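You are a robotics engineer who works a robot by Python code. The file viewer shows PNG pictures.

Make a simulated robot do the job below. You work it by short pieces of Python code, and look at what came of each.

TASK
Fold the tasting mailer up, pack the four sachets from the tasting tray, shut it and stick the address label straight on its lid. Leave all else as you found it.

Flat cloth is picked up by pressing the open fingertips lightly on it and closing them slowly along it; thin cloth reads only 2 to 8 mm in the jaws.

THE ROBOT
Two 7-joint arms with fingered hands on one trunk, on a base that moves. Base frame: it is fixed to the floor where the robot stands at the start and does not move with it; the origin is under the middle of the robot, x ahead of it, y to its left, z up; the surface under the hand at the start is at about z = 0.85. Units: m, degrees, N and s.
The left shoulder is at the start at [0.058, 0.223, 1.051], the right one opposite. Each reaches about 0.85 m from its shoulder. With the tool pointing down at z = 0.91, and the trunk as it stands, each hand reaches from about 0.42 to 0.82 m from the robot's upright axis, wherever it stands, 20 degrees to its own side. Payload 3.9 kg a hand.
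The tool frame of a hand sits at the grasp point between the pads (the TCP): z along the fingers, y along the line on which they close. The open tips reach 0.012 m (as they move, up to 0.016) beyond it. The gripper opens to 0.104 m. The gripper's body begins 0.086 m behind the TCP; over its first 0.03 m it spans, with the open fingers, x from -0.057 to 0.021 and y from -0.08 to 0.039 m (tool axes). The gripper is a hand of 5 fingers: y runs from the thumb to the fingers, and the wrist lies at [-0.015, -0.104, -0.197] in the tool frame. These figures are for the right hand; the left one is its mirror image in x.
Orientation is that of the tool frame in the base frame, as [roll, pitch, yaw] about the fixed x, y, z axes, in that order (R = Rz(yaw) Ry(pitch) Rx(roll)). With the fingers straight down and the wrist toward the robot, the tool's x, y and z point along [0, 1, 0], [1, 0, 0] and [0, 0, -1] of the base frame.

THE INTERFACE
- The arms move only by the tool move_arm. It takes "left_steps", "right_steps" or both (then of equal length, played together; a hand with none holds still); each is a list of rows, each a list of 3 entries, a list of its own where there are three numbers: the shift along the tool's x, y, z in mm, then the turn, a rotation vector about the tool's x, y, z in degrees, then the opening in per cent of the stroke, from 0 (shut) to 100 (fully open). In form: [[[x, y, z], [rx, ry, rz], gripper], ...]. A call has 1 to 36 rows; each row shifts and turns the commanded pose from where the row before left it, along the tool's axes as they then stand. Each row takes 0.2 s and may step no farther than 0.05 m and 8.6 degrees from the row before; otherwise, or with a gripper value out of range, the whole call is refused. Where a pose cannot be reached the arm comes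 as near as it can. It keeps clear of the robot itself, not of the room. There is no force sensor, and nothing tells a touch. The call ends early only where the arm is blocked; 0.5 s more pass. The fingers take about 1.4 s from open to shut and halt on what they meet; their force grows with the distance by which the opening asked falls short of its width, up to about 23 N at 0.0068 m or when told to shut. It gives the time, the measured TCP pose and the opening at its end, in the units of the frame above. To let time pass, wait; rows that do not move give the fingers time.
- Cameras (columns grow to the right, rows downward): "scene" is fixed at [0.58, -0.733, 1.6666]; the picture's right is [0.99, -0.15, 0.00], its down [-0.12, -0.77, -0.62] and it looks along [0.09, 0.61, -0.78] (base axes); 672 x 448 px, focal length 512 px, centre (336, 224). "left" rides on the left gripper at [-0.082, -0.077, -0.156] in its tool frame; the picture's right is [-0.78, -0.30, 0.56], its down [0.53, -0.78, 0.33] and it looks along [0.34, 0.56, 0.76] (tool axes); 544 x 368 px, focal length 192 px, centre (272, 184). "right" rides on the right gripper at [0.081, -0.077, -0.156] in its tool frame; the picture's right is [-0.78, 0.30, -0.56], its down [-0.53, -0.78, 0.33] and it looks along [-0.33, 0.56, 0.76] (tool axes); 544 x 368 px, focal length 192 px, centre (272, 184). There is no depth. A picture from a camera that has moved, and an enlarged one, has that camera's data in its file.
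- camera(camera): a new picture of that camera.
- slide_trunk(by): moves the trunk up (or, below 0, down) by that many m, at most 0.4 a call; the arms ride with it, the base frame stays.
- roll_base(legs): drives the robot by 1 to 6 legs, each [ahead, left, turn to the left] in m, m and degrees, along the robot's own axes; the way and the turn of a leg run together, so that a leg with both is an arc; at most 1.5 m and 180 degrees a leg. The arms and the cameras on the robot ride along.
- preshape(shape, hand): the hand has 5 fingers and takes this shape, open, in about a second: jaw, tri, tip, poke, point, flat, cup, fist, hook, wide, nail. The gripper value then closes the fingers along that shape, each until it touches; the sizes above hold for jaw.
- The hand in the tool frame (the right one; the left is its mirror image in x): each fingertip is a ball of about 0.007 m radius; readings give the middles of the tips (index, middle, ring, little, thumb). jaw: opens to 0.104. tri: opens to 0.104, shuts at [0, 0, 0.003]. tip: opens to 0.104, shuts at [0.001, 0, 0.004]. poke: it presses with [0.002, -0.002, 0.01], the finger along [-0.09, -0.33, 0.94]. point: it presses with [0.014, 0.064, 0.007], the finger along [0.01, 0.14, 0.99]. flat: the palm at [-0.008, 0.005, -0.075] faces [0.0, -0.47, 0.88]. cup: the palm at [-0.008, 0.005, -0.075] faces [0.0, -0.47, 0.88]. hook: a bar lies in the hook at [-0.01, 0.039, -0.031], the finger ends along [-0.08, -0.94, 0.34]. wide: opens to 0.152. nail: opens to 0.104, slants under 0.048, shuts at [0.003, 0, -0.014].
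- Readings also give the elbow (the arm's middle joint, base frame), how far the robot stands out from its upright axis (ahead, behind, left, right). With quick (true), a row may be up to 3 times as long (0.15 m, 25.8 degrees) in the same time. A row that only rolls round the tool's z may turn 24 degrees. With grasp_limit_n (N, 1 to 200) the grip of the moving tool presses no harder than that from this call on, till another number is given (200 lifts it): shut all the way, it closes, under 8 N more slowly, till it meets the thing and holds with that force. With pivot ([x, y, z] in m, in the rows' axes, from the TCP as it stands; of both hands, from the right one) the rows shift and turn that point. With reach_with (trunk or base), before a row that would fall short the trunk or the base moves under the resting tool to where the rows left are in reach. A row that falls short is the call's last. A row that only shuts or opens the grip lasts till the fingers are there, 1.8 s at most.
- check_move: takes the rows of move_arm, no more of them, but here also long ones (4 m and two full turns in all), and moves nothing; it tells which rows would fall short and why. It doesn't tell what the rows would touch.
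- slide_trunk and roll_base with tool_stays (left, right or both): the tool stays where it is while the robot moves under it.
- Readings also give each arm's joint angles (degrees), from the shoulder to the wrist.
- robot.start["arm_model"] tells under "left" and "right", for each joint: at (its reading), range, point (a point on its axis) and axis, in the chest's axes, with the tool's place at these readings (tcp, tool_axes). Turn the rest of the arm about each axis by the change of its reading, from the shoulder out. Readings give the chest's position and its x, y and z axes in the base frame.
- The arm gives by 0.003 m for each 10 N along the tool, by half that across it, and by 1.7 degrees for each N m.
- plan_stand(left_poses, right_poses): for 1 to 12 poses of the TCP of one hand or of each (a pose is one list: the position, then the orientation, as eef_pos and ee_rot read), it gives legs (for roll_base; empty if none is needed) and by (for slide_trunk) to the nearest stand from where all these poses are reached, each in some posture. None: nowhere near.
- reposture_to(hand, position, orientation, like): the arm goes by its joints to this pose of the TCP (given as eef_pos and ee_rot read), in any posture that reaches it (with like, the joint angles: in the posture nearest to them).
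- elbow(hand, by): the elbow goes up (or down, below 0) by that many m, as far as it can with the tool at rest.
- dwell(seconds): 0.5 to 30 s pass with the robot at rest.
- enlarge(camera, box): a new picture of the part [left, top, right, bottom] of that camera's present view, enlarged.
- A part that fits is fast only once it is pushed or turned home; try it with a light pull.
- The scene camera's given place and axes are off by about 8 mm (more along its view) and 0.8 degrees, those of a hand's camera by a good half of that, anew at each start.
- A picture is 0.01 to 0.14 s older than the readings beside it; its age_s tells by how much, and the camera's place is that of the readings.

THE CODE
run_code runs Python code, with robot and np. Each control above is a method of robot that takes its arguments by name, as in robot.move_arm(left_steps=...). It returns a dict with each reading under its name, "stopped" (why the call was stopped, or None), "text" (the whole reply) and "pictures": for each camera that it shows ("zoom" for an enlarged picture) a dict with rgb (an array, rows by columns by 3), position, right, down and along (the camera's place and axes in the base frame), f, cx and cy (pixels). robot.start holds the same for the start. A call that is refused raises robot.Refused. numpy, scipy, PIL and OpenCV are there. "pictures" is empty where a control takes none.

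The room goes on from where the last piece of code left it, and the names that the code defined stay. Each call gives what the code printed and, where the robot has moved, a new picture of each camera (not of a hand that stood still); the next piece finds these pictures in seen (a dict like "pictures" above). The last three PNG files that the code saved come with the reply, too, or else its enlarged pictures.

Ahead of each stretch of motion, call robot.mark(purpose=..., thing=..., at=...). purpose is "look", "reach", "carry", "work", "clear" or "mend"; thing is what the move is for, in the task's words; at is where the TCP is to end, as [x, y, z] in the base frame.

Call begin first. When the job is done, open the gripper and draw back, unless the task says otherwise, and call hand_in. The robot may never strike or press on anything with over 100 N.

Request:
begin()

```text
The code runs in /workdir/runs/start0.
time_s: 0.0
left_eef_pos: [0.5031, -0.0264, 1.1388]
left_ee_rot: [-180.0, 0.0, 90.1]
left_gripper_width: 0.1037
left_shape: jaw
left_fingertips: [[-0.0057, 0.058, 0.0036], [0.0111, 0.0585, 0.0032], [0.0278, 0.06, -0.0008], [0.0443, 0.057, -0.0187], [0.0005, -0.0587, 0.0016]]
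left_joint angles: [119.8, 6.5, -61.3, 82.0, 68.1, -112.7, 66.9]
left_elbow: [0.3605, 0.2409, 1.1712]
right_eef_pos: [0.3711, -0.305, 1.1162]
right_ee_rot: [179.9, -0.1, 90.0]
right_gripper_width: 0.1037
right_shape: jaw
right_fingertips: [[0.0059, 0.0581, 0.0024], [-0.0103, 0.0586, 0.0038], [-0.0283, 0.0584, 0.0005], [-0.0427, 0.0573, -0.0195], [0.0004, -0.0592, 0.002]]
right_joint angles: [26.1, 127.2, 19.6, 120.0, 118.7, -69.4, 37.8]
right_elbow: [0.0184, -0.4793, 1.252]
trunk travel left (down, up): [-0.175, 0.216]
robot x, y, heading: [0.0032, -0.0026, 0.1]
stands out: [0.58, 0.424, 0.314, 0.563]
chest position: [0.0207, -0.0028, 1.0563]
chest axes: [[0.9859, 0.0003, -0.1676], [0.0, 1.0, 0.0016], [0.1676, -0.0016, 0.9859]]
at 0 s; pictures: scene, right, left
```

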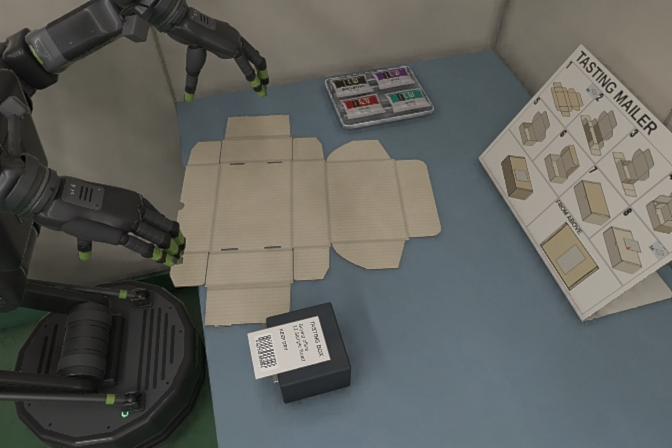

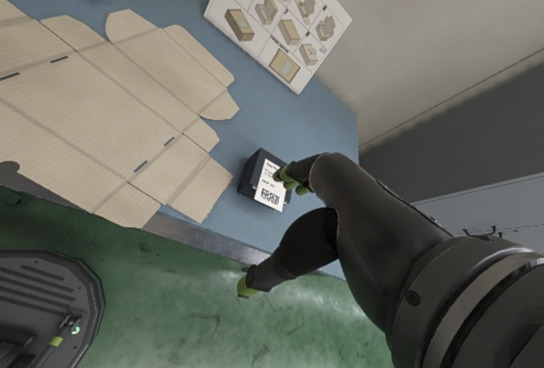

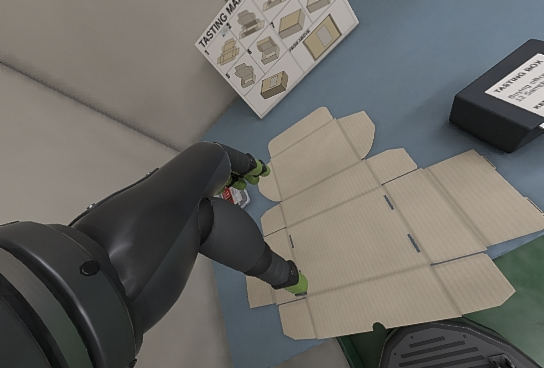

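```python
import json
print(robot.start.keys())
for k,v in robot.start['pictures'].items():
    print(k,{kk:vv for kk,vv in v.items() if kk!='rgb'})
print(json.dumps(robot.start['arm_model'],default=str))
r=robot.enlarge(camera='scene',box=[470,30,672,330])
r=robot.enlarge(camera='scene',box=[150,100,460,340])
r=robot.enlarge(camera='scene',box=[230,280,380,410])
```

```text
dict_keys(['stopped', 'text', 'time_s', 'left_eef_pos', 'left_ee_rot', 'left_gripper_width', 'left_shape', 'left_fingertips', 'left_joint angles', 'left_elbow', 'right_eef_pos', 'right_ee_rot', 'right_gripper_width', 'right_shape', 'right_fingertips', 'right_joint angles', 'right_elbow', 'trunk travel left (down, up)', 'robot x, y, heading', 'stands out', 'chest position', 'chest axes', 'pictures', 'arm_model'])
scene {'position': array([ 0.58  , -0.733 ,  1.6666]), 'right': array([ 0.9885, -0.1511,  0.    ]), 'down': array([-0.1183, -0.7739, -0.6222]), 'along': array([ 0.094 ,  0.615 , -0.7829]), 'f': 511.6, 'cx': 336.0, 'cy': 224.0, 'age_s': 0.039}
right {'position': array([ 0.2935, -0.2244,  1.2717]), 'right': array([ 0.2971, -0.7761,  0.5562]), 'down': array([-0.7776, -0.5347, -0.3308]), 'along': array([ 0.5541, -0.3343, -0.7623]), 'f': 191.5, 'cx': 272.0, 'cy': 184.0, 'age_s': 0.024}
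left {'position': array([ 0.4256, -0.1074,  1.2957]), 'right': array([-0.2969, -0.7755, -0.5571]), 'down': array([-0.7774,  0.5352, -0.3305]), 'along': array([ 0.5545,  0.335 , -0.7618]), 'f': 191.5, 'cx': 272.0, 'cy': 184.0, 'age_s': 0.032}
{"left": {"at": [119.8, 6.49, -61.32, 82.0, 68.11, -112.74, 66.86], "range": [[-66.0, 170.0], [-23.0, 147.0], [-147.0, 147.0], [2.0, 144.0], [-164.0, 164.0], [-115.0, 115.0], [-172.0, 172.0]], "point": [[0.0389, 0.1552, 0.0002], [0.0389, 0.2247, 0.0001], [0.1236, 0.2359, 0.0487], [0.3181, 0.2445, 0.1715], [0.3325, 0.1673, 0.2314], [0.326, -0.0068, 0.3406], [0.366, -0.0069, 0.3028]], "axis": [[-0.0003, -1.0, 0.0016], [-0.4979, 0.0015, 0.8672], [-0.8617, -0.1136, -0.4945], [0.4837, -0.4782, -0.7331], [0.0318, 0.8466, -0.5313], [-0.6313, -0.3951, -0.6674], [-0.7269, 0.0016, 0.6867]], "slides": [false, false, false, false, false, false, false], "tcp": [0.462, -0.0222, 0.1637], "tool_axes": [[-0.0004, 1.0, -0.0027], [0.9859, 0.0008, 0.1673], [0.1673, -0.0026, -0.9859]]}, "right": {"at": [26.08, 127.18, 19.59, 120.04, 118.71, -69.37, 37.85], "range": [[-66.0, 170.0], [-23.0, 147.0], [-147.0, 147.0], [2.0, 144.0], [-164.0, 164.0], [-115.0, 115.0], [-172.0, 172.0]], "point": [[0.0388, -0.1518, 0.0007], [0.0387, -0.2214, 0.0008], [0.0126, -0.2996, 0.0543], [-0.034, -0.478, 0.1921], [0.0426, -0.4341, 0.2365], [0.1996, -0.316, 0.2971], [0.2396, -0.3161, 0.2593]], "axis": [[-0.0003, -1.0, 0.0016], [-0.8978, -0.0005, -0.4405], [-0.2664, -0.7958, 0.5438], [-0.6316, 0.5703, 0.5252], [0.7637, 0.5745, 0.2945], [0.4208, -0.7889, 0.4479], [0.7273, -0.0018, -0.6863]], "slides": [false, false, false, false, false, false, false], "tcp": [0.3357, -0.3014, 0.1201], "tool_axes": [[0.0004, 1.0, -0.0021], [0.9858, -0.0001, 0.1678], [0.1678, -0.0022, -0.9858]]}}
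at 0 s; pictures: 002_zoom.png, 003_zoom.png, 004_zoom.png
```

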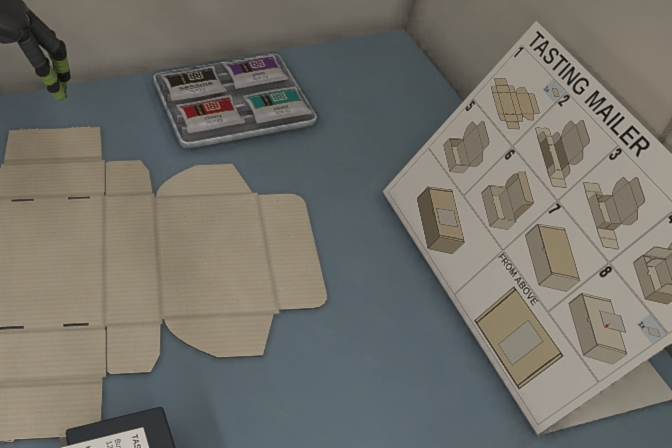

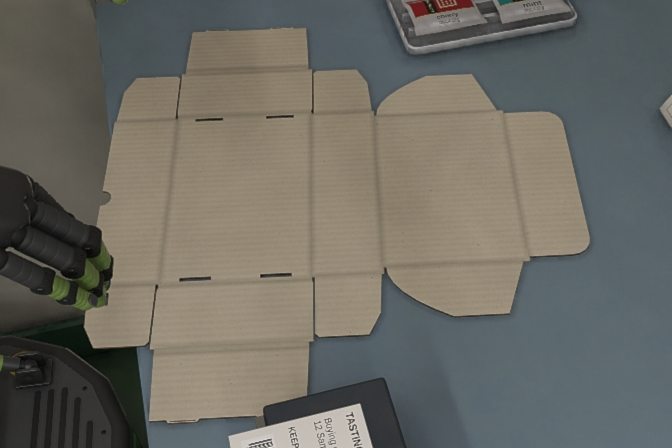

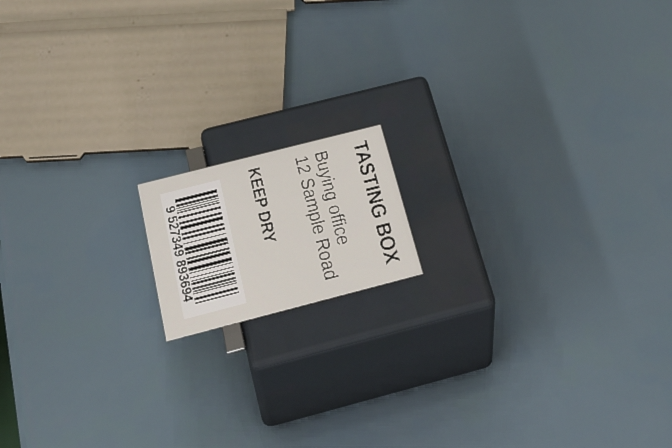

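```python
from PIL import Image
import cv2
def save(img,name): Image.fromarray(img).save(name)
r=robot.enlarge(camera='scene',box=[520,60,672,190]); a=r['pictures']['zoom']
r=robot.enlarge(camera='scene',box=[480,110,620,240]); b=r['pictures']['zoom']
r=robot.enlarge(camera='scene',box=[530,170,672,310]); c=r['pictures']['zoom']
print(a['rgb'].shape,{k:v for k,v in a.items() if k!='rgb'})
```

```text
(448, 672, 3) {'position': array([ 0.58  , -0.733 ,  1.6666]), 'right': array([ 0.9885, -0.1511,  0.    ]), 'down': array([-0.1183, -0.7739, -0.6222]), 'along': array([ 0.094 ,  0.615 , -0.7829]), 'f': 1763.0, 'cx': -485.9, 'cy': 565.2, 'age_s': 0.039}
at 0 s; pictures: 005_zoom.png, 006_zoom.png, 007_zoom.png
```

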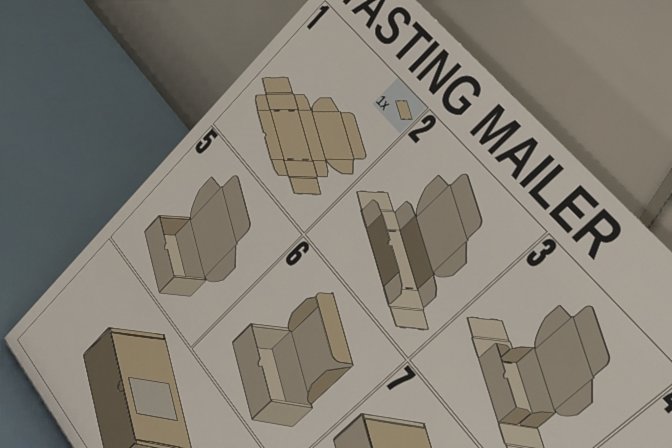

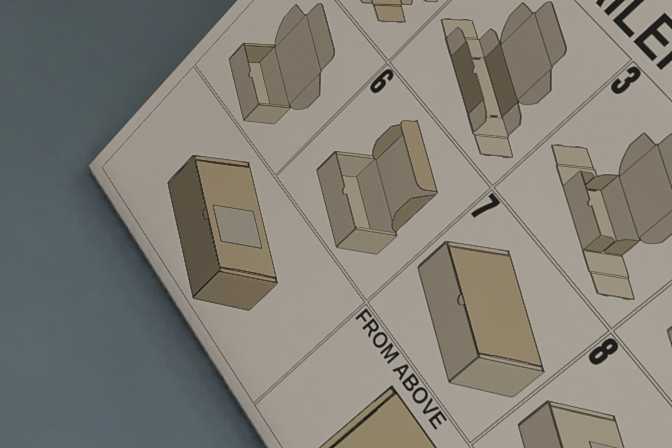

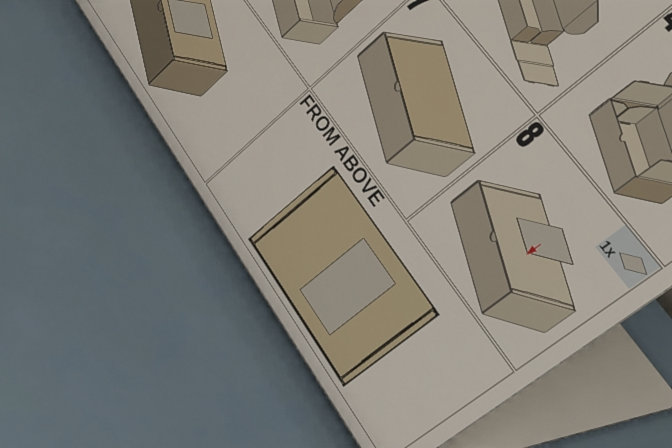

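```python
def proj(cam,P):
    P=np.atleast_2d(np.array(P,float)); d=P-cam['position']
    z=d@cam['along']
    return np.stack([cam['cx']+cam['f']*(d@cam['right'])/z, cam['cy']+cam['f']*(d@cam['down'])/z],-1)
def ray(cam,u,v):
    d=cam['along']+(u-cam['cx'])/cam['f']*cam['right']+(v-cam['cy'])/cam['f']*cam['down']
    return d/np.linalg.norm(d)
def onz(cam,u,v,z):
    d=ray(cam,u,v); t=(z-cam['position'][2])/d[2]; return cam['position']+t*d
def tri(obs):
    A=np.zeros((3,3));b=np.zeros(3)
    for cam,u,v in obs:
        d=ray(cam,u,v);M=np.eye(3)-np.outer(d,d);A+=M;b+=M@cam['position']
    p=np.linalg.solve(A,b)
    res=[np.linalg.norm(np.cross(p-c['position'],ray(c,u,v))) for c,u,v in obs]
    return p,res
def topview(cam,z,x0,x1,y0,y1,res=0.0007,grid=0.05):
    # image: up=+x, left=+y
    xs=np.arange(x1,x0,-res); ys=np.arange(y1,y0,-res)
    X,Y=np.meshgrid(xs,ys,indexing='ij')
    P=np.stack([X,Y,np.full_like(X,z)],-1).reshape(-1,3)
    uv=proj(cam,P).reshape(X.shape+(2,)).astype(np.float32)
    im=cv2.remap(cam['rgb'],uv[...,0]-0.5,uv[...,1]-0.5,cv2.INTER_CUBIC)
    im=np.ascontiguousarray(im)
    if grid:
        for x in np.arange(np.ceil(x0/grid)*grid,x1,grid):
            r_=int(round((x1-x)/res)); cv2.line(im,(0,r_),(12,r_),(255,255,0),1); cv2.putText(im,'%.2f'%x,(14,r_+4),0,0.4,(255,255,0),1)
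            for y in np.arange(np.ceil(y0/grid)*grid,y1,grid):
                c_=int(round((y1-y)/res)); cv2.drawMarker(im,(c_,r_),(255,0,0),cv2.MARKER_CROSS,5,1)
        for y in np.arange(np.ceil(y0/grid)*grid,y1,grid):
            c_=int(round((y1-y)/res)); cv2.putText(im,'%.2f'%y,(c_-15,12),0,0.4,(255,255,0),1)
    return im
S=robot.start['pictures']
z=robot.enlarge(camera='scene',box=[160,100,450,335])['pictures']['zoom']
save(topview(z,0.85,0.33,0.97,-0.32,0.26),'top.png')
# card
z2=robot.enlarge(camera='scene',box=[470,40,672,325])['pictures']['zoom']
print({k:v for k,v in z2.items() if k!='rgb'})
```

```text
{'position': array([ 0.58  , -0.733 ,  1.6666]), 'right': array([ 0.9885, -0.1511,  0.    ]), 'down': array([-0.1183, -0.7739, -0.6222]), 'along': array([ 0.094 ,  0.615 , -0.7829]), 'f': 804.2, 'cx': 143.8, 'cy': 289.2, 'age_s': 0.039}
at 0 s; pictures: top.png
```

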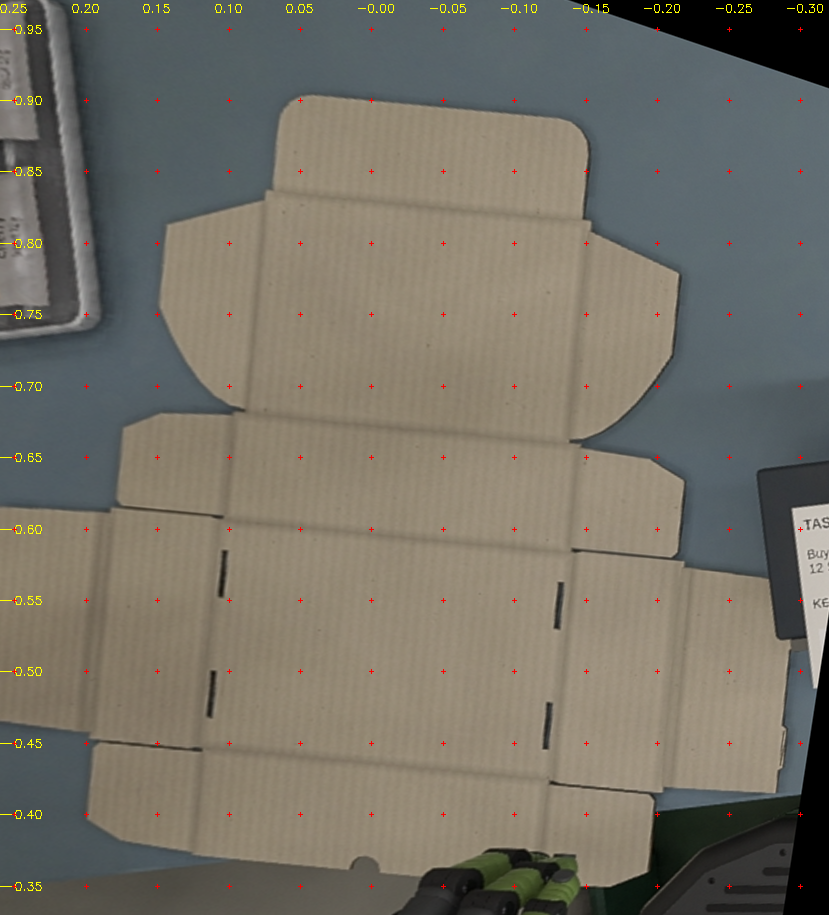

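```python
sc=S['scene']
# card corners in scene: top-left (583,44), bottom-left (478,159), bottom-right (585,321); top-right off the picture. use the line crossing points
zc=robot.enlarge(camera='scene',box=[560,40,672,180])['pictures']['zoom']
zc2=robot.enlarge(camera='scene',box=[600,110,672,260])['pictures']['zoom']
zl=robot.enlarge(camera='left',box=[185,0,370,125])['pictures']['zoom']
```

```text
at 0 s; pictures: 010_zoom.png, 011_zoom.png, 012_zoom.png
```

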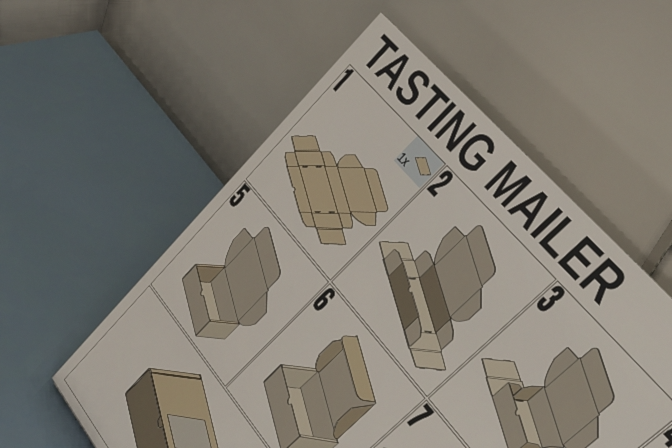

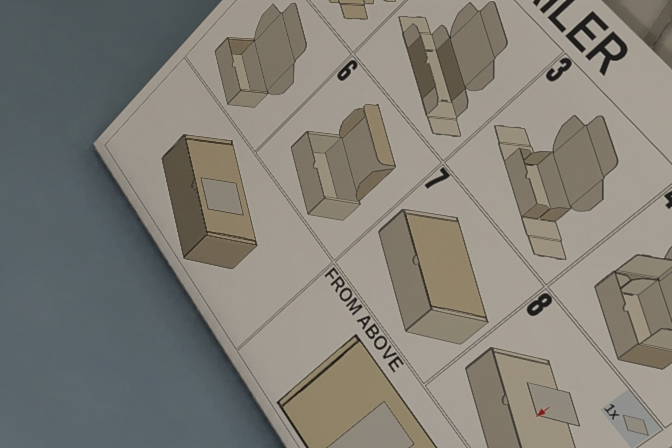

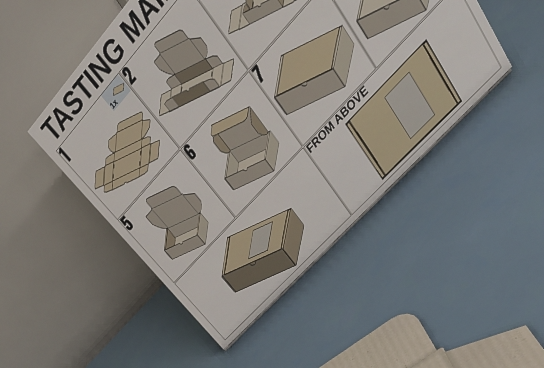

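```python
zl=robot.enlarge(camera='left',box=[235,95,544,345])['pictures']['zoom']
zr=robot.enlarge(camera='right',box=[0,0,310,240])['pictures']['zoom']
zs=robot.enlarge(camera='scene',box=[310,55,450,140])['pictures']['zoom']
```

```text
at 0 s; pictures: 013_zoom.png, 014_zoom.png, 015_zoom.png
```

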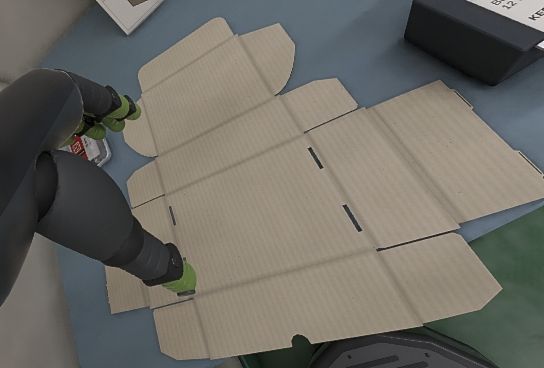

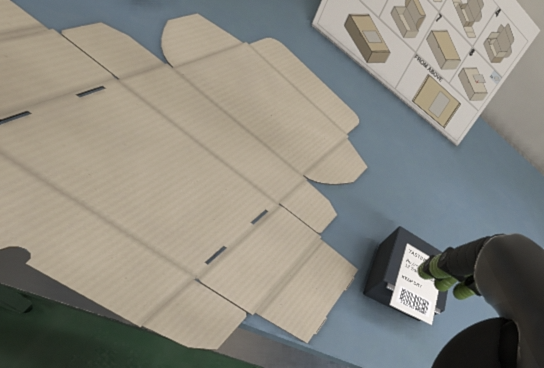

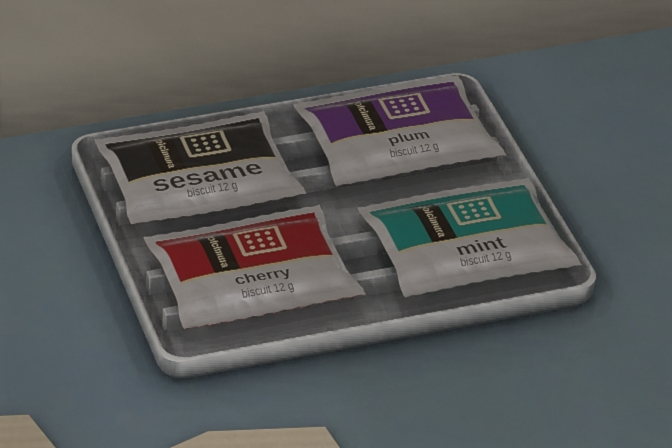

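```python
def mosaic(camera,box,k=5):
    base=robot.camera(camera=camera)['pictures'][camera]
    H,W=base['rgb'].shape[:2]
    l,t,r_,b=box
    out=np.zeros((int((b-t)*k),int((r_-l)*k),3),np.uint8)
    cam=dict(base); cam['f']=base['f']*k; cam['cx']=(base['cx']-l)*k; cam['cy']=(base['cy']-t)*k
    w,h=W/k,H/k
    nx=int(np.ceil((r_-l)/(w-4))); ny=int(np.ceil((b-t)/(h-4)))
    U,V=np.meshgrid(np.arange(out.shape[1])+0.5,np.arange(out.shape[0])+0.5)
    for i in range(nx):
        for j in range(ny):
            x0=min(l+i*(w-4),W-w); y0=min(t+j*(h-4),H-h)
            zz=robot.enlarge(camera=camera,box=[int(x0),int(y0),int(x0+w),int(y0+h)])['pictures']['zoom']
            mu=((U-cam['cx'])/cam['f']*zz['f']+zz['cx']-0.5).astype(np.float32); mv=((V-cam['cy'])/cam['f']*zz['f']+zz['cy']-0.5).astype(np.float32)
            m=(mu>=0)&(mu<=W-1)&(mv>=0)&(mv<=H-1)
            im=cv2.remap(zz['rgb'],mu,mv,cv2.INTER_LINEAR)
            out[m]=im[m]
    cam['rgb']=out
    return cam
mc=mosaic('scene',[470,40,672,325],5)
src=np.float32([[583,44],[478,159],[585,321],[672,140]])
# fourth corner from plane fit: assume rectangle
from scipy.optimize import least_squares
def f(p):
    A=sc['position']+p[0]*ray(sc,583,44);B=sc['position']+p[1]*ray(sc,478.5,159);C=sc['position']+p[2]*ray(sc,585,321)
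    return [np.dot(A-B,C-B)*10,B[2]-C[2],B[2]-0.86]
p=least_squares(f,[1.1,1.1,1.1]).x
A=sc['position']+p[0]*ray(sc,583,44);B=sc['position']+p[1]*ray(sc,478.5,159);C=sc['position']+p[2]*ray(sc,585,321)
print(A,B,C)
w=np.linalg.norm(C-B);h=np.linalg.norm(A-B)
N=1400;M=int(N*h/w)
a,b=np.meshgrid(np.linspace(0,1,N),np.linspace(0,1,M))
P=A+a[...,None]*(C-B)+b[...,None]*(B-A)
uv=proj(mc,P.reshape(-1,3)).reshape(M,N,2).astype(np.float32)
save(cv2.remap(mc['rgb'],uv[...,0],uv[...,1],cv2.INTER_CUBIC),'card.png')
```

```text
[1.17403385 0.05630892 1.11994629] [1.02047697 0.03623026 0.86      ] [ 1.07484705 -0.37957942  0.86      ]
at 0 s; pictures: card.png
```

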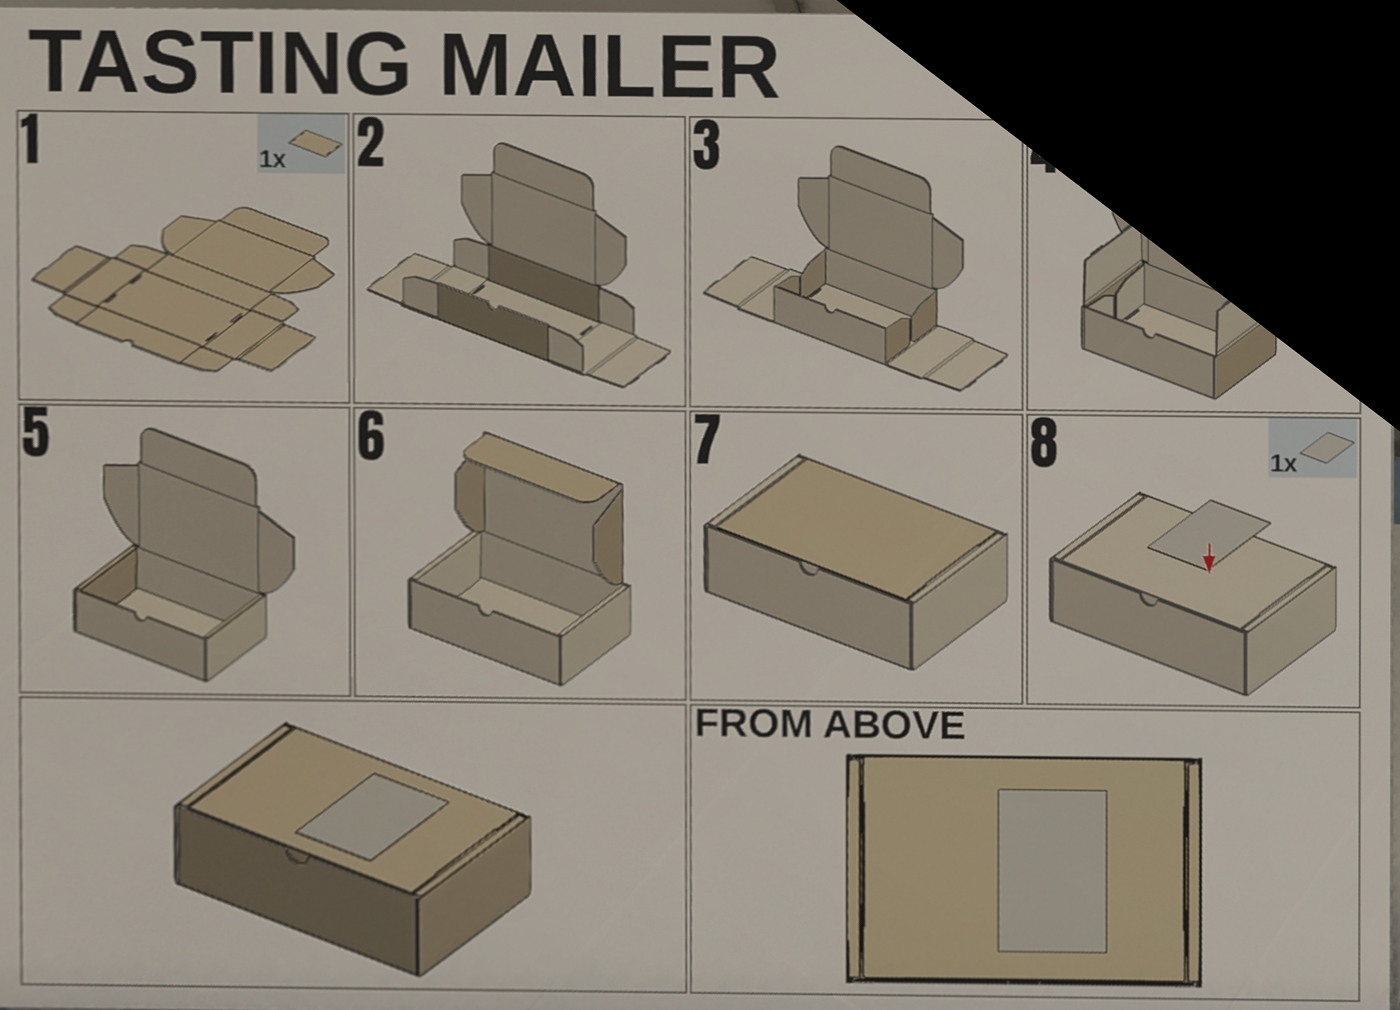

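```python
ms=mosaic('scene',[160,105,450,335],5); save(ms['rgb'],'ms.png')
ml=mosaic('left',[235,95,544,345],4); save(ml['rgb'],'ml.png')
mr=mosaic('right',[0,0,310,240],4); save(mr['rgb'],'mr.png')
```

```text
at 0 s; pictures: ms.png, ml.png, mr.png
```

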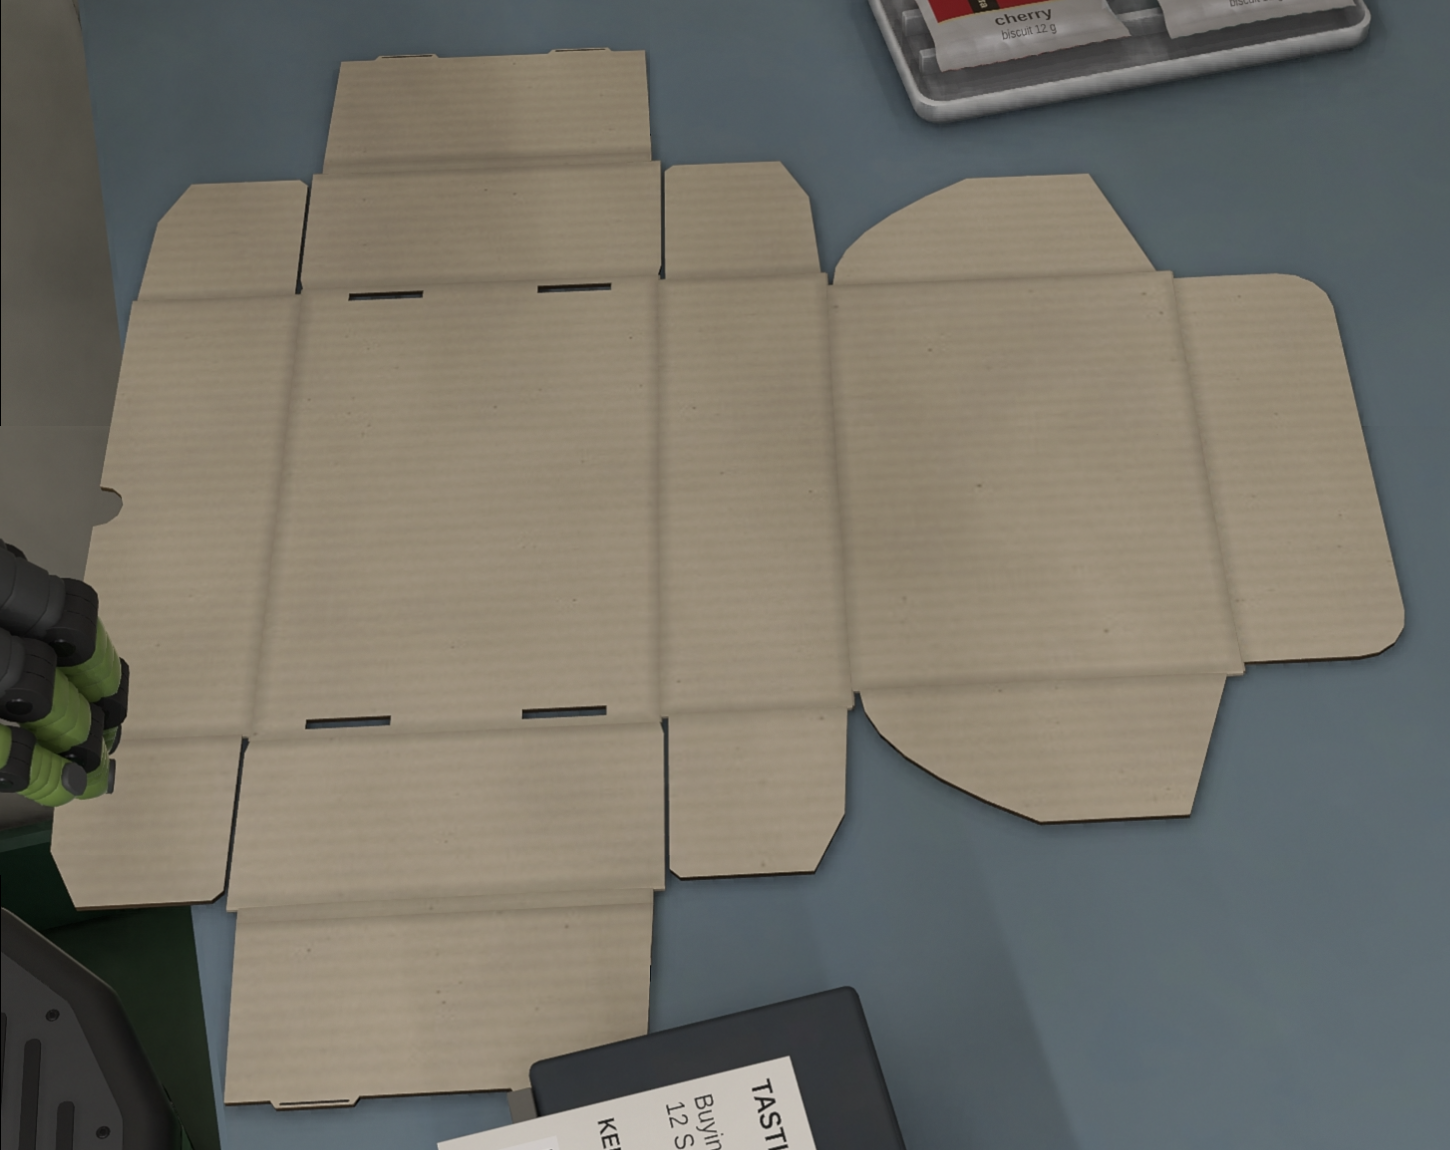

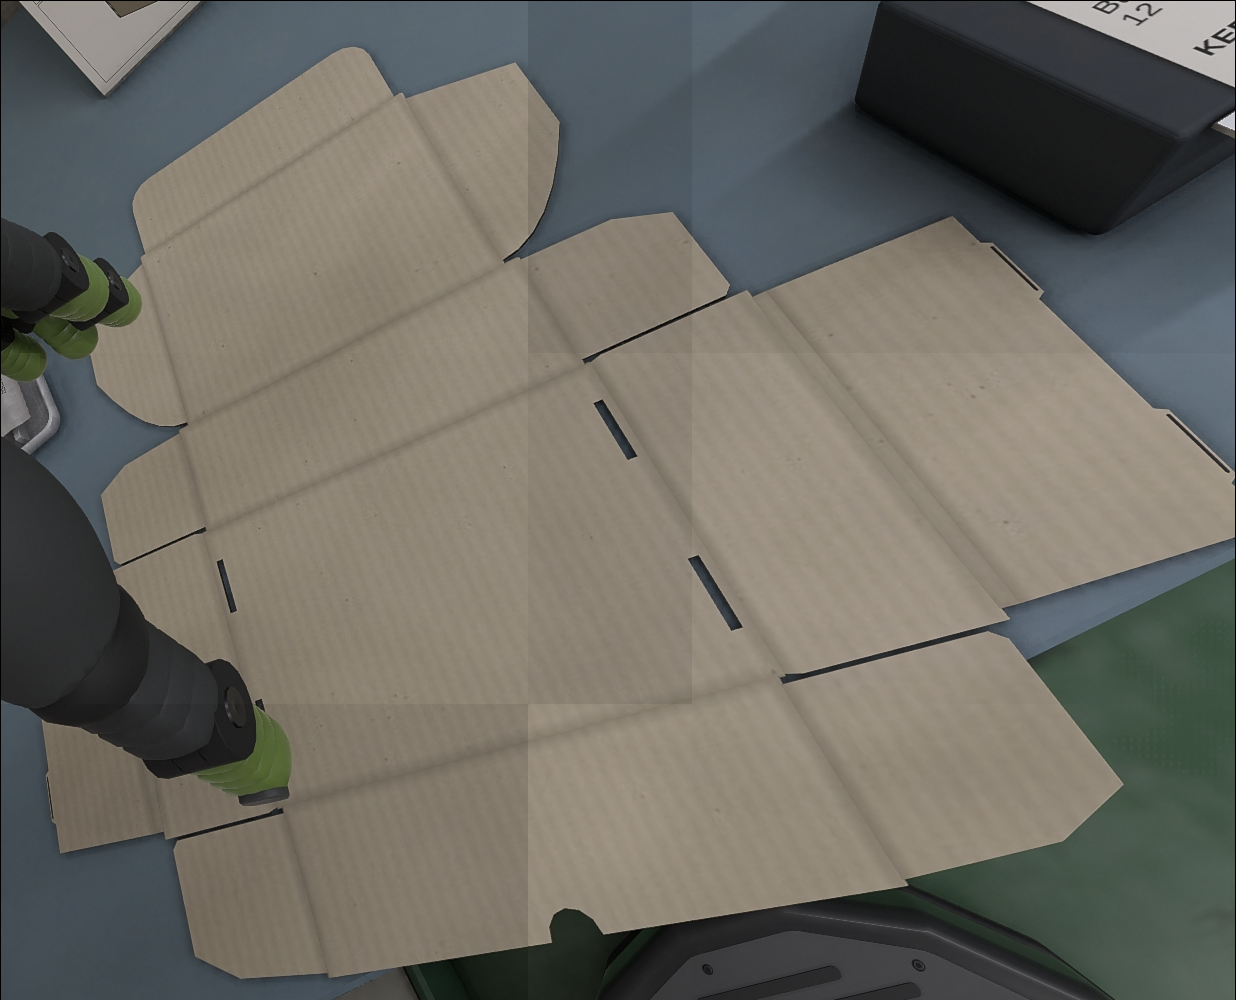

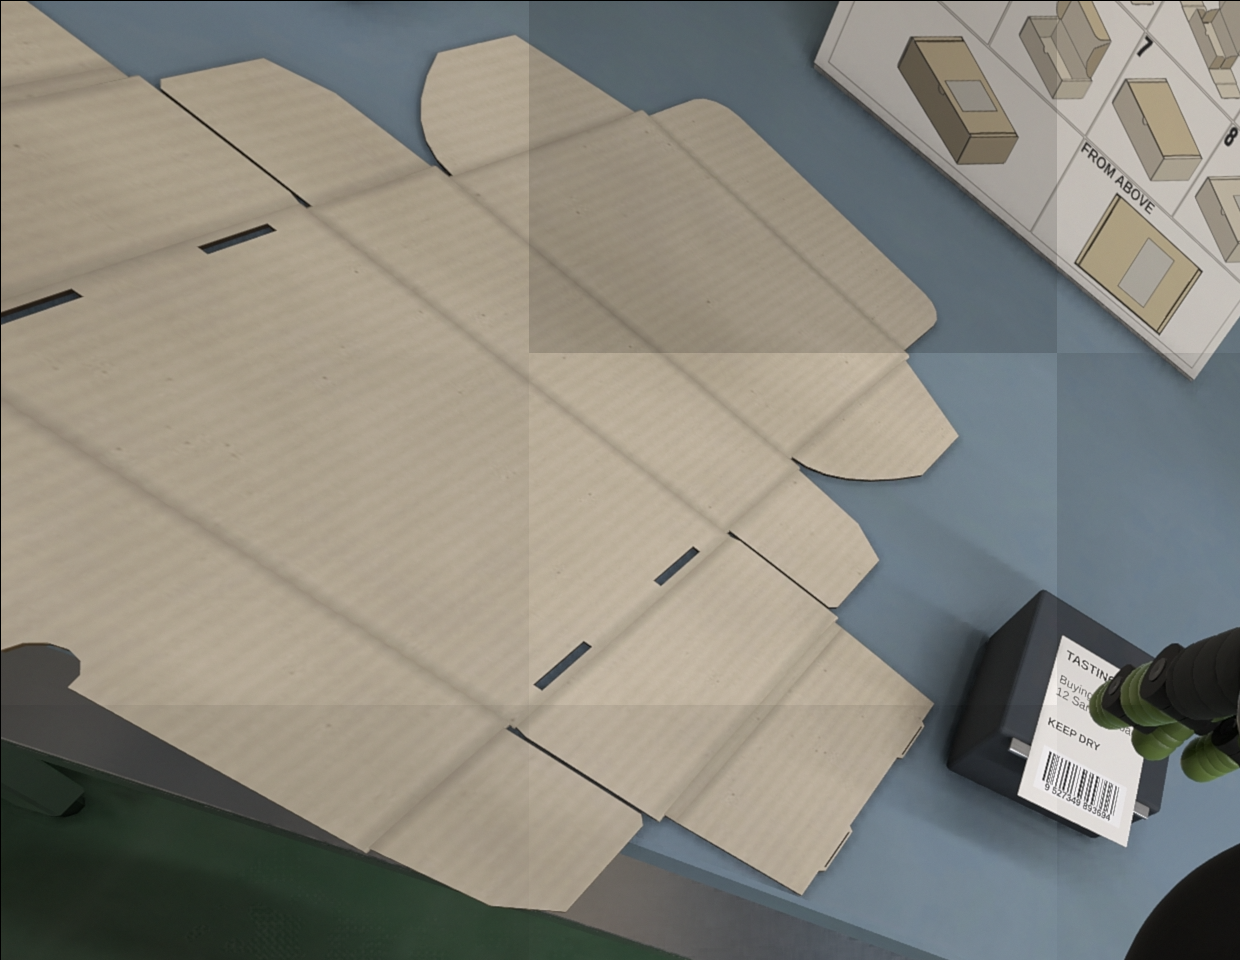

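```python
from scipy.spatial.transform import Rotation as Rot
pts={
'FR':[(246,738),(783,680),(510,728)],'BR':[(664,718),(585,361),(730,534)],'BL':[(661,276),(204,530),(308,205)],'FL':[(299,292),(282,811),None],
'sRF':[(348,722),(715,593),(563,665)],'sRB':[(564,712),(615,430),(677,566)],'sLB':[(574,288),(227,586),(237,239)],
'wR1':[(1190,815),(516,63),(958,436)],'wR2':[(1041,821),(559,122),(922,475)],'wL1':[(1088,174),None,(515,36)],'wL2':[(967,179),(97,385),(438,53)],
'lidR':[(1244,672),(402,93),(908,357)],'lidL':[(1171,271),(141,259),(643,111)],'hR':[(856,692),(504,260),(793,459)],'hL':[(831,285),(187,424),(451,175)],
'iRF':[(225,1103),None,(802,894)],'iRB':[None,(953,216),(933,704)],'tRF':[(227,910),(1008,619),(661,821)],'tRB':[(665,889),(748,291),(837,617)],
'eRF1':[(76,907),(1123,784),(566,911)],'eRF2':[(51,851),(1064,841),(491,906)],'eRB1':[(814,871),(672,212),(879,560)],'eRB2':[(844,814),(611,219),(858,523)],
'eLB1':[(780,162),(101,495),(265,59)],'eLF1':[(191,185),(195,956),None],'fL':[(133,301),(329,977),None],'fR':[None,(908,885),(367,853)],
'iLF':[(342,62),(61,853),None],'tLF':[(313,175),(165,839),None],'tLB':[(660,161),None,(139,76)],
'lab1':[(437,1142),None,(1018,796)],'lab2':[(790,1056),None,(1061,636)]}
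def adj(cam,p):
    c=dict(cam); R=Rot.from_rotvec(p[3:]).as_matrix()
    c['position']=cam['position']+p[:3]
    for k in('right','down','along'): c[k]=R@cam[k]
    return c
cams=[ms,ml,mr]; names=list(pts)
P0=np.array([tri([(c,*o) for c,o in zip(cams,pts[n]) if o])[0] for n in names])
def res(x):
    cs=[adj(c,x[6*i:6*i+6]) for i,c in enumerate(cams)]; P=x[18:].reshape(-1,3); r=[]
    for n,p in zip(names,P):
        for c,o in zip(cs,pts[n]):
            if o: r+=list((proj(c,p)[0]-np.array(o))/1.5)
    r+=list(x[0:3]/0.006)+list(x[3:6]/0.009)
    for i in(1,2): r+=list(x[6*i:6*i+3]/0.003)+list(x[6*i+3:6*i+6]/0.005)
    z=[P[names.index(n)][2] for n in('sRF','sRB','sLB','FR','FL','BL','BR')]
    r+=list((np.array(z)-np.mean(z))/0.0005)
    return np.array(r)
sol=least_squares(res,np.r_[np.zeros(18),P0.ravel()],x_scale='jac')
X=sol.x; np.set_printoptions(precision=4,suppress=True,linewidth=150)
print(X[:18].reshape(3,6), np.sqrt(np.mean(sol.fun**2)))
PP=dict(zip(names,X[18:].reshape(-1,3)))
cen=np.mean([PP[k] for k in('FR','FL','BR','BL')],0)
ex=(PP['lidR']+PP['lidL']-PP['FR']-PP['FL']); th=np.arctan2(ex[1],ex[0]); print(cen,np.degrees(th))
Rb=Rot.from_euler('z',th).as_matrix()
for n in names: print(n,PP[n],(Rb.T@(PP[n]-cen)*1000).round(1))
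```

```text
[[-0.0037 -0.0043 -0.0044 -0.0004  0.0021 -0.0009]
 [ 0.0004  0.0012 -0.0039  0.0007  0.0021  0.0039]
 [ 0.0005 -0.0002  0.005  -0.0018 -0.004  -0.0018]] 0.3462189959839412
[ 0.5109 -0.0185  0.8502] -5.371811332412669
FR [ 0.4185 -0.1324  0.8502] [ -81.3 -122.    -0. ]
BR [ 0.58   -0.1479  0.8502] [  80.9 -122.3   -0. ]
BL [0.6033 0.0955 0.8503] [ 81.4 122.1   0.1]
FL [0.4417 0.1108 0.8502] [-81.  122.2  -0. ]
sRF [ 0.4579 -0.131   0.8503] [ -42.3 -116.9    0.1]
sRB [ 0.5415 -0.1389  0.8502] [  41.8 -117.    -0. ]
sLB [0.5637 0.0947 0.8501] [ 42.  117.7  -0.1]
wR1 [ 0.7728 -0.2228  0.8491] [ 279.9 -178.8   -1.1]
wR2 [ 0.7164 -0.2171  0.8496] [ 223.2 -178.5   -0.6]
wL1 [0.8068 0.1335 0.8492] [280.4 179.1  -1. ]
wL2 [0.7505 0.1393 0.8491] [223.8 179.5  -1.1]
lidR [ 0.8092 -0.16    0.8488] [ 310.3 -112.9   -1.4]
lidL [0.8308 0.0651 0.8488] [310.7 113.2  -1.4]
hR [ 0.6561 -0.1468  0.8502] [ 156.6 -114.2    0. ]
hL [0.6782 0.0801 0.8491] [157.3 113.9  -1.1]
iRF [ 0.4116 -0.2894  0.8504] [ -73.5 -279.     0.2]
iRB [ 0.5573 -0.303   0.8507] [  72.8 -278.9    0.5]
tRF [ 0.412  -0.2098  0.85  ] [ -80.5 -199.8   -0.2]
tRB [ 0.5724 -0.2251  0.8495] [  80.6 -199.9   -0.7]
eRF1 [ 0.3567 -0.2002  0.8506] [-136.5 -195.4    0.4]
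eRF2 [ 0.3464 -0.1744  0.8511] [-149.2 -170.6    0.9]
eRB1 [ 0.6285 -0.226   0.8499] [ 136.5 -195.6   -0.3]
eRB2 [ 0.6433 -0.2024  0.85  ] [ 149.1 -170.7   -0.2]
eLB1 [0.6659 0.1635 0.8497] [137.3 195.7  -0.5]
eLF1 [0.3933 0.1903 0.8495] [-136.7  196.8   -0.7]
fL [0.3687 0.1167 0.8501] [-154.3  121.3   -0.1]
fR [ 0.3457 -0.1248  0.8495] [-154.5 -121.3   -0.7]
iLF [0.4644 0.2682 0.8489] [-73.1 281.1  -1.3]
tLF [0.4495 0.1892 0.849 ] [-80.5 201.1  -1.2]
tLB [0.6103 0.1729 0.8496] [ 81.1 199.9  -0.6]
lab1 [ 0.4924 -0.354   0.9237] [  13.  -335.8   73.5]
lab2 [ 0.6065 -0.34    0.922 ] [ 125.3 -311.2   71.8]
at 0 s; pictures: none, as the robot has not moved
```

```python
SC=adj(S['scene'],X[:6]); scorr=X[:6].copy()
a=mosaic('scene',[60,190,200,280],6)['rgb']; b=mosaic('scene',[170,30,290,120],6)['rgb']
save(np.hstack([a,b]),'f1.png')
a=mosaic('left',[200,135,320,305],6)['rgb']; b=mosaic('right',[220,135,340,305],6)['rgb']
save(np.hstack([a,b]),'f2.png')
full=mosaic('scene',[150,30,560,448],3); full=adj(full,scorr)
save(topview(full,0.848,0.28,1.12,-0.55,0.52,res=0.0008),'top.png')
```

```text
at 0 s; pictures: f1.png, f2.png, top.png
```

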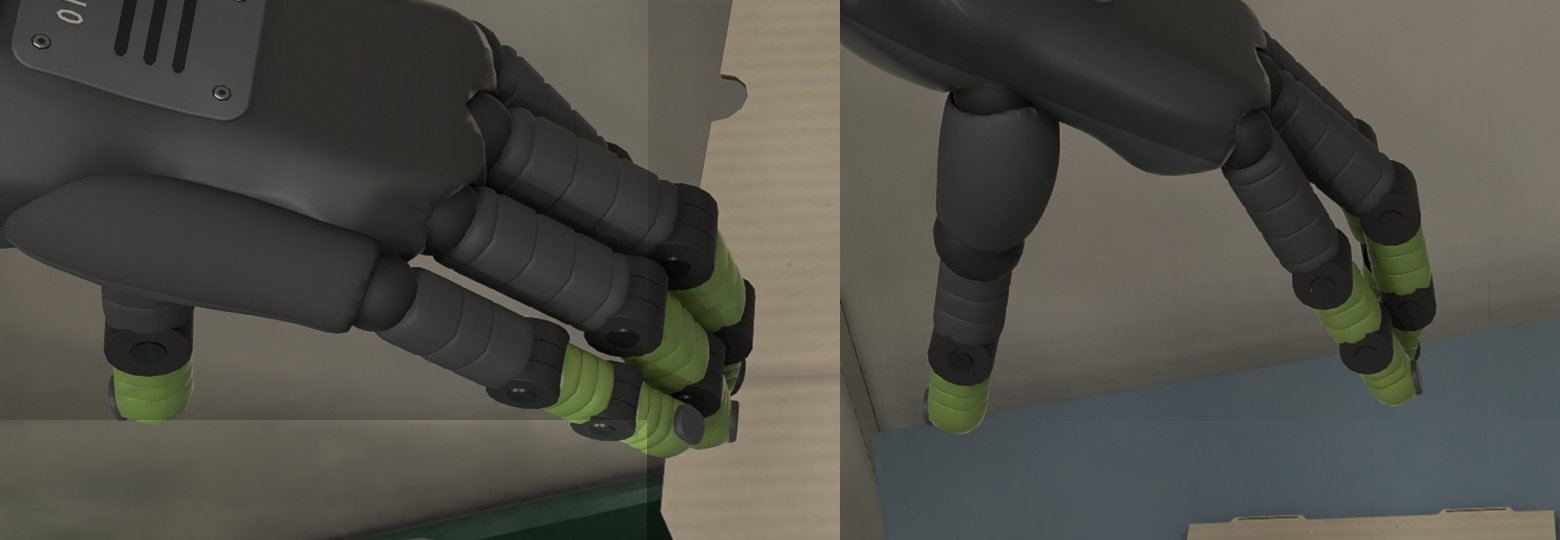

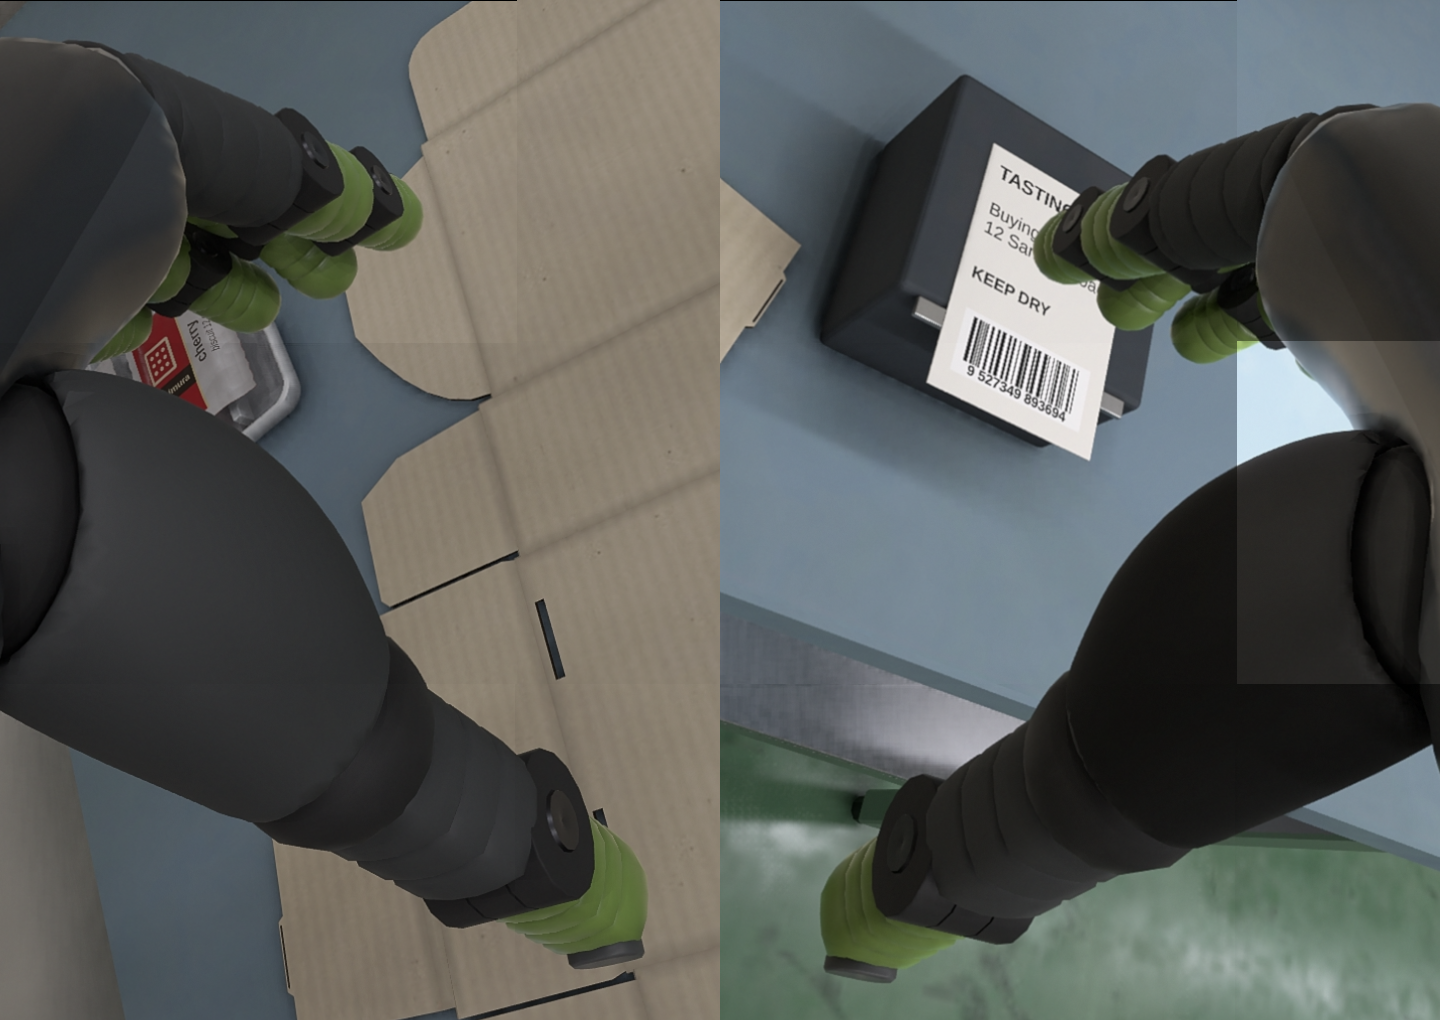

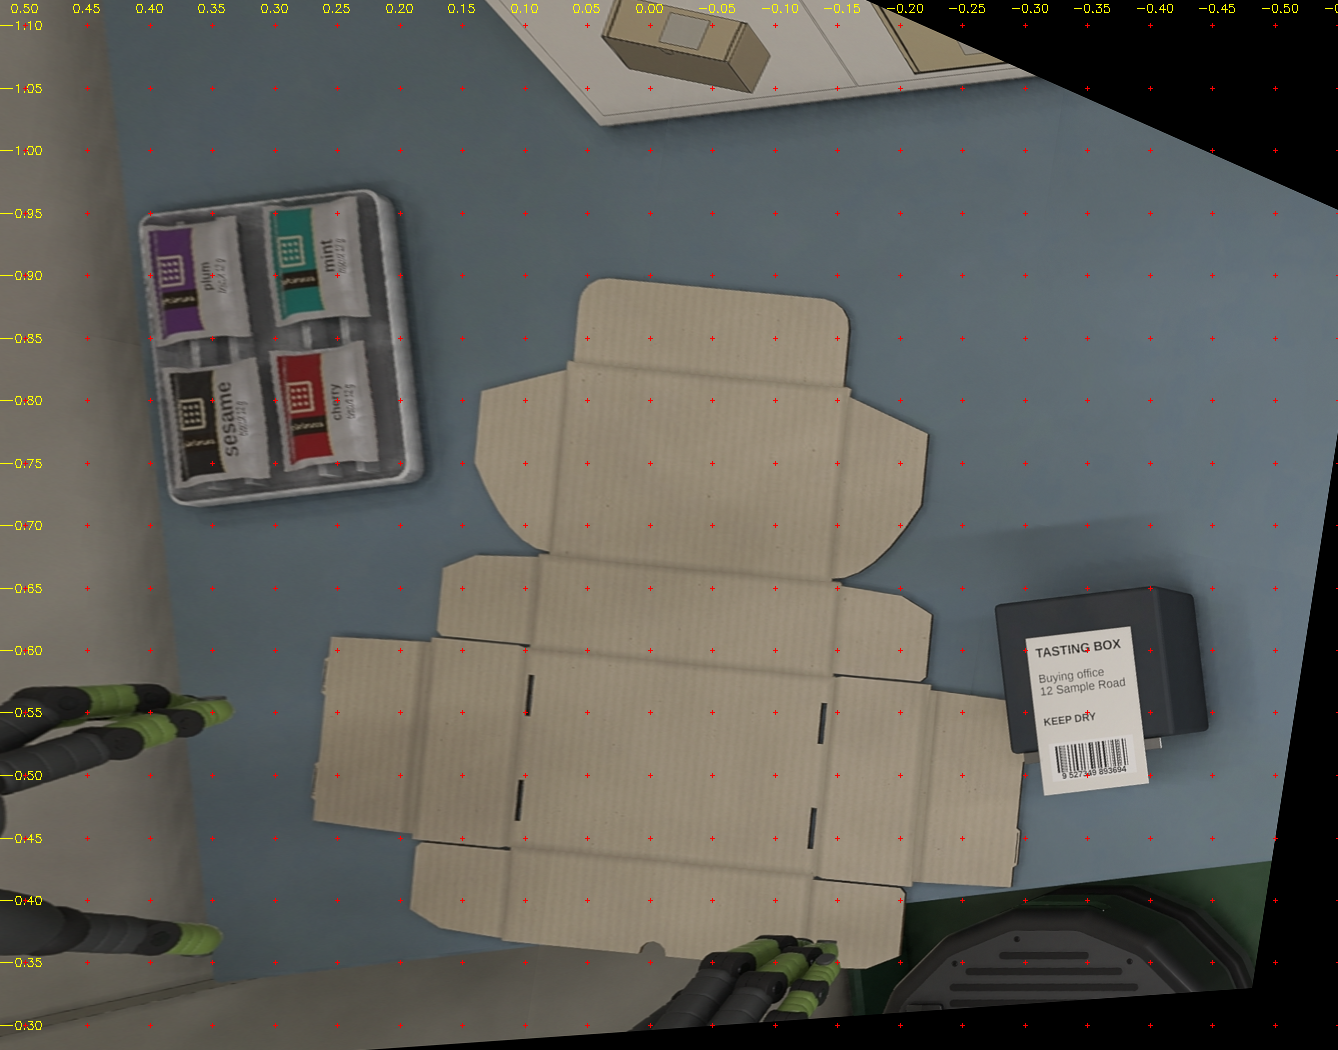

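```python
m1=mosaic('scene',[0,0,260,448],3); save(m1['rgb'],'w1.png')
m2=mosaic('left',[0,0,544,368],2); save(m2['rgb'],'w2.png')
z=robot.enlarge(camera='scene',box=[350,250,410,290])['pictures']['zoom']
im=z['rgb'].astype(float).mean(2); print(z['f'])
uv=proj(adj(z,scorr),(PP['wR1']+PP['wR2'])/2)[0]; print(uv)
u,v=int(uv[0]),int(uv[1]); print(im[v-10:v+18,u-3:u+4].mean(1).round())
print(proj(adj(z,scorr),(PP['wR1']+PP['wR2'])/2-[0,0,0.002]))
```

```text
5729.9
[370.6163 208.4427]
[143. 143. 143. 143. 143. 143. 144. 149. 135. 102.  66.  48.  36.  31.  29.  31.  29.  33.  49.  65.  71.  72.  73.  74.  74.  75.  76.  77.]
[[369.7896 214.967 ]]
at 0 s; pictures: w1.png, w2.png
```

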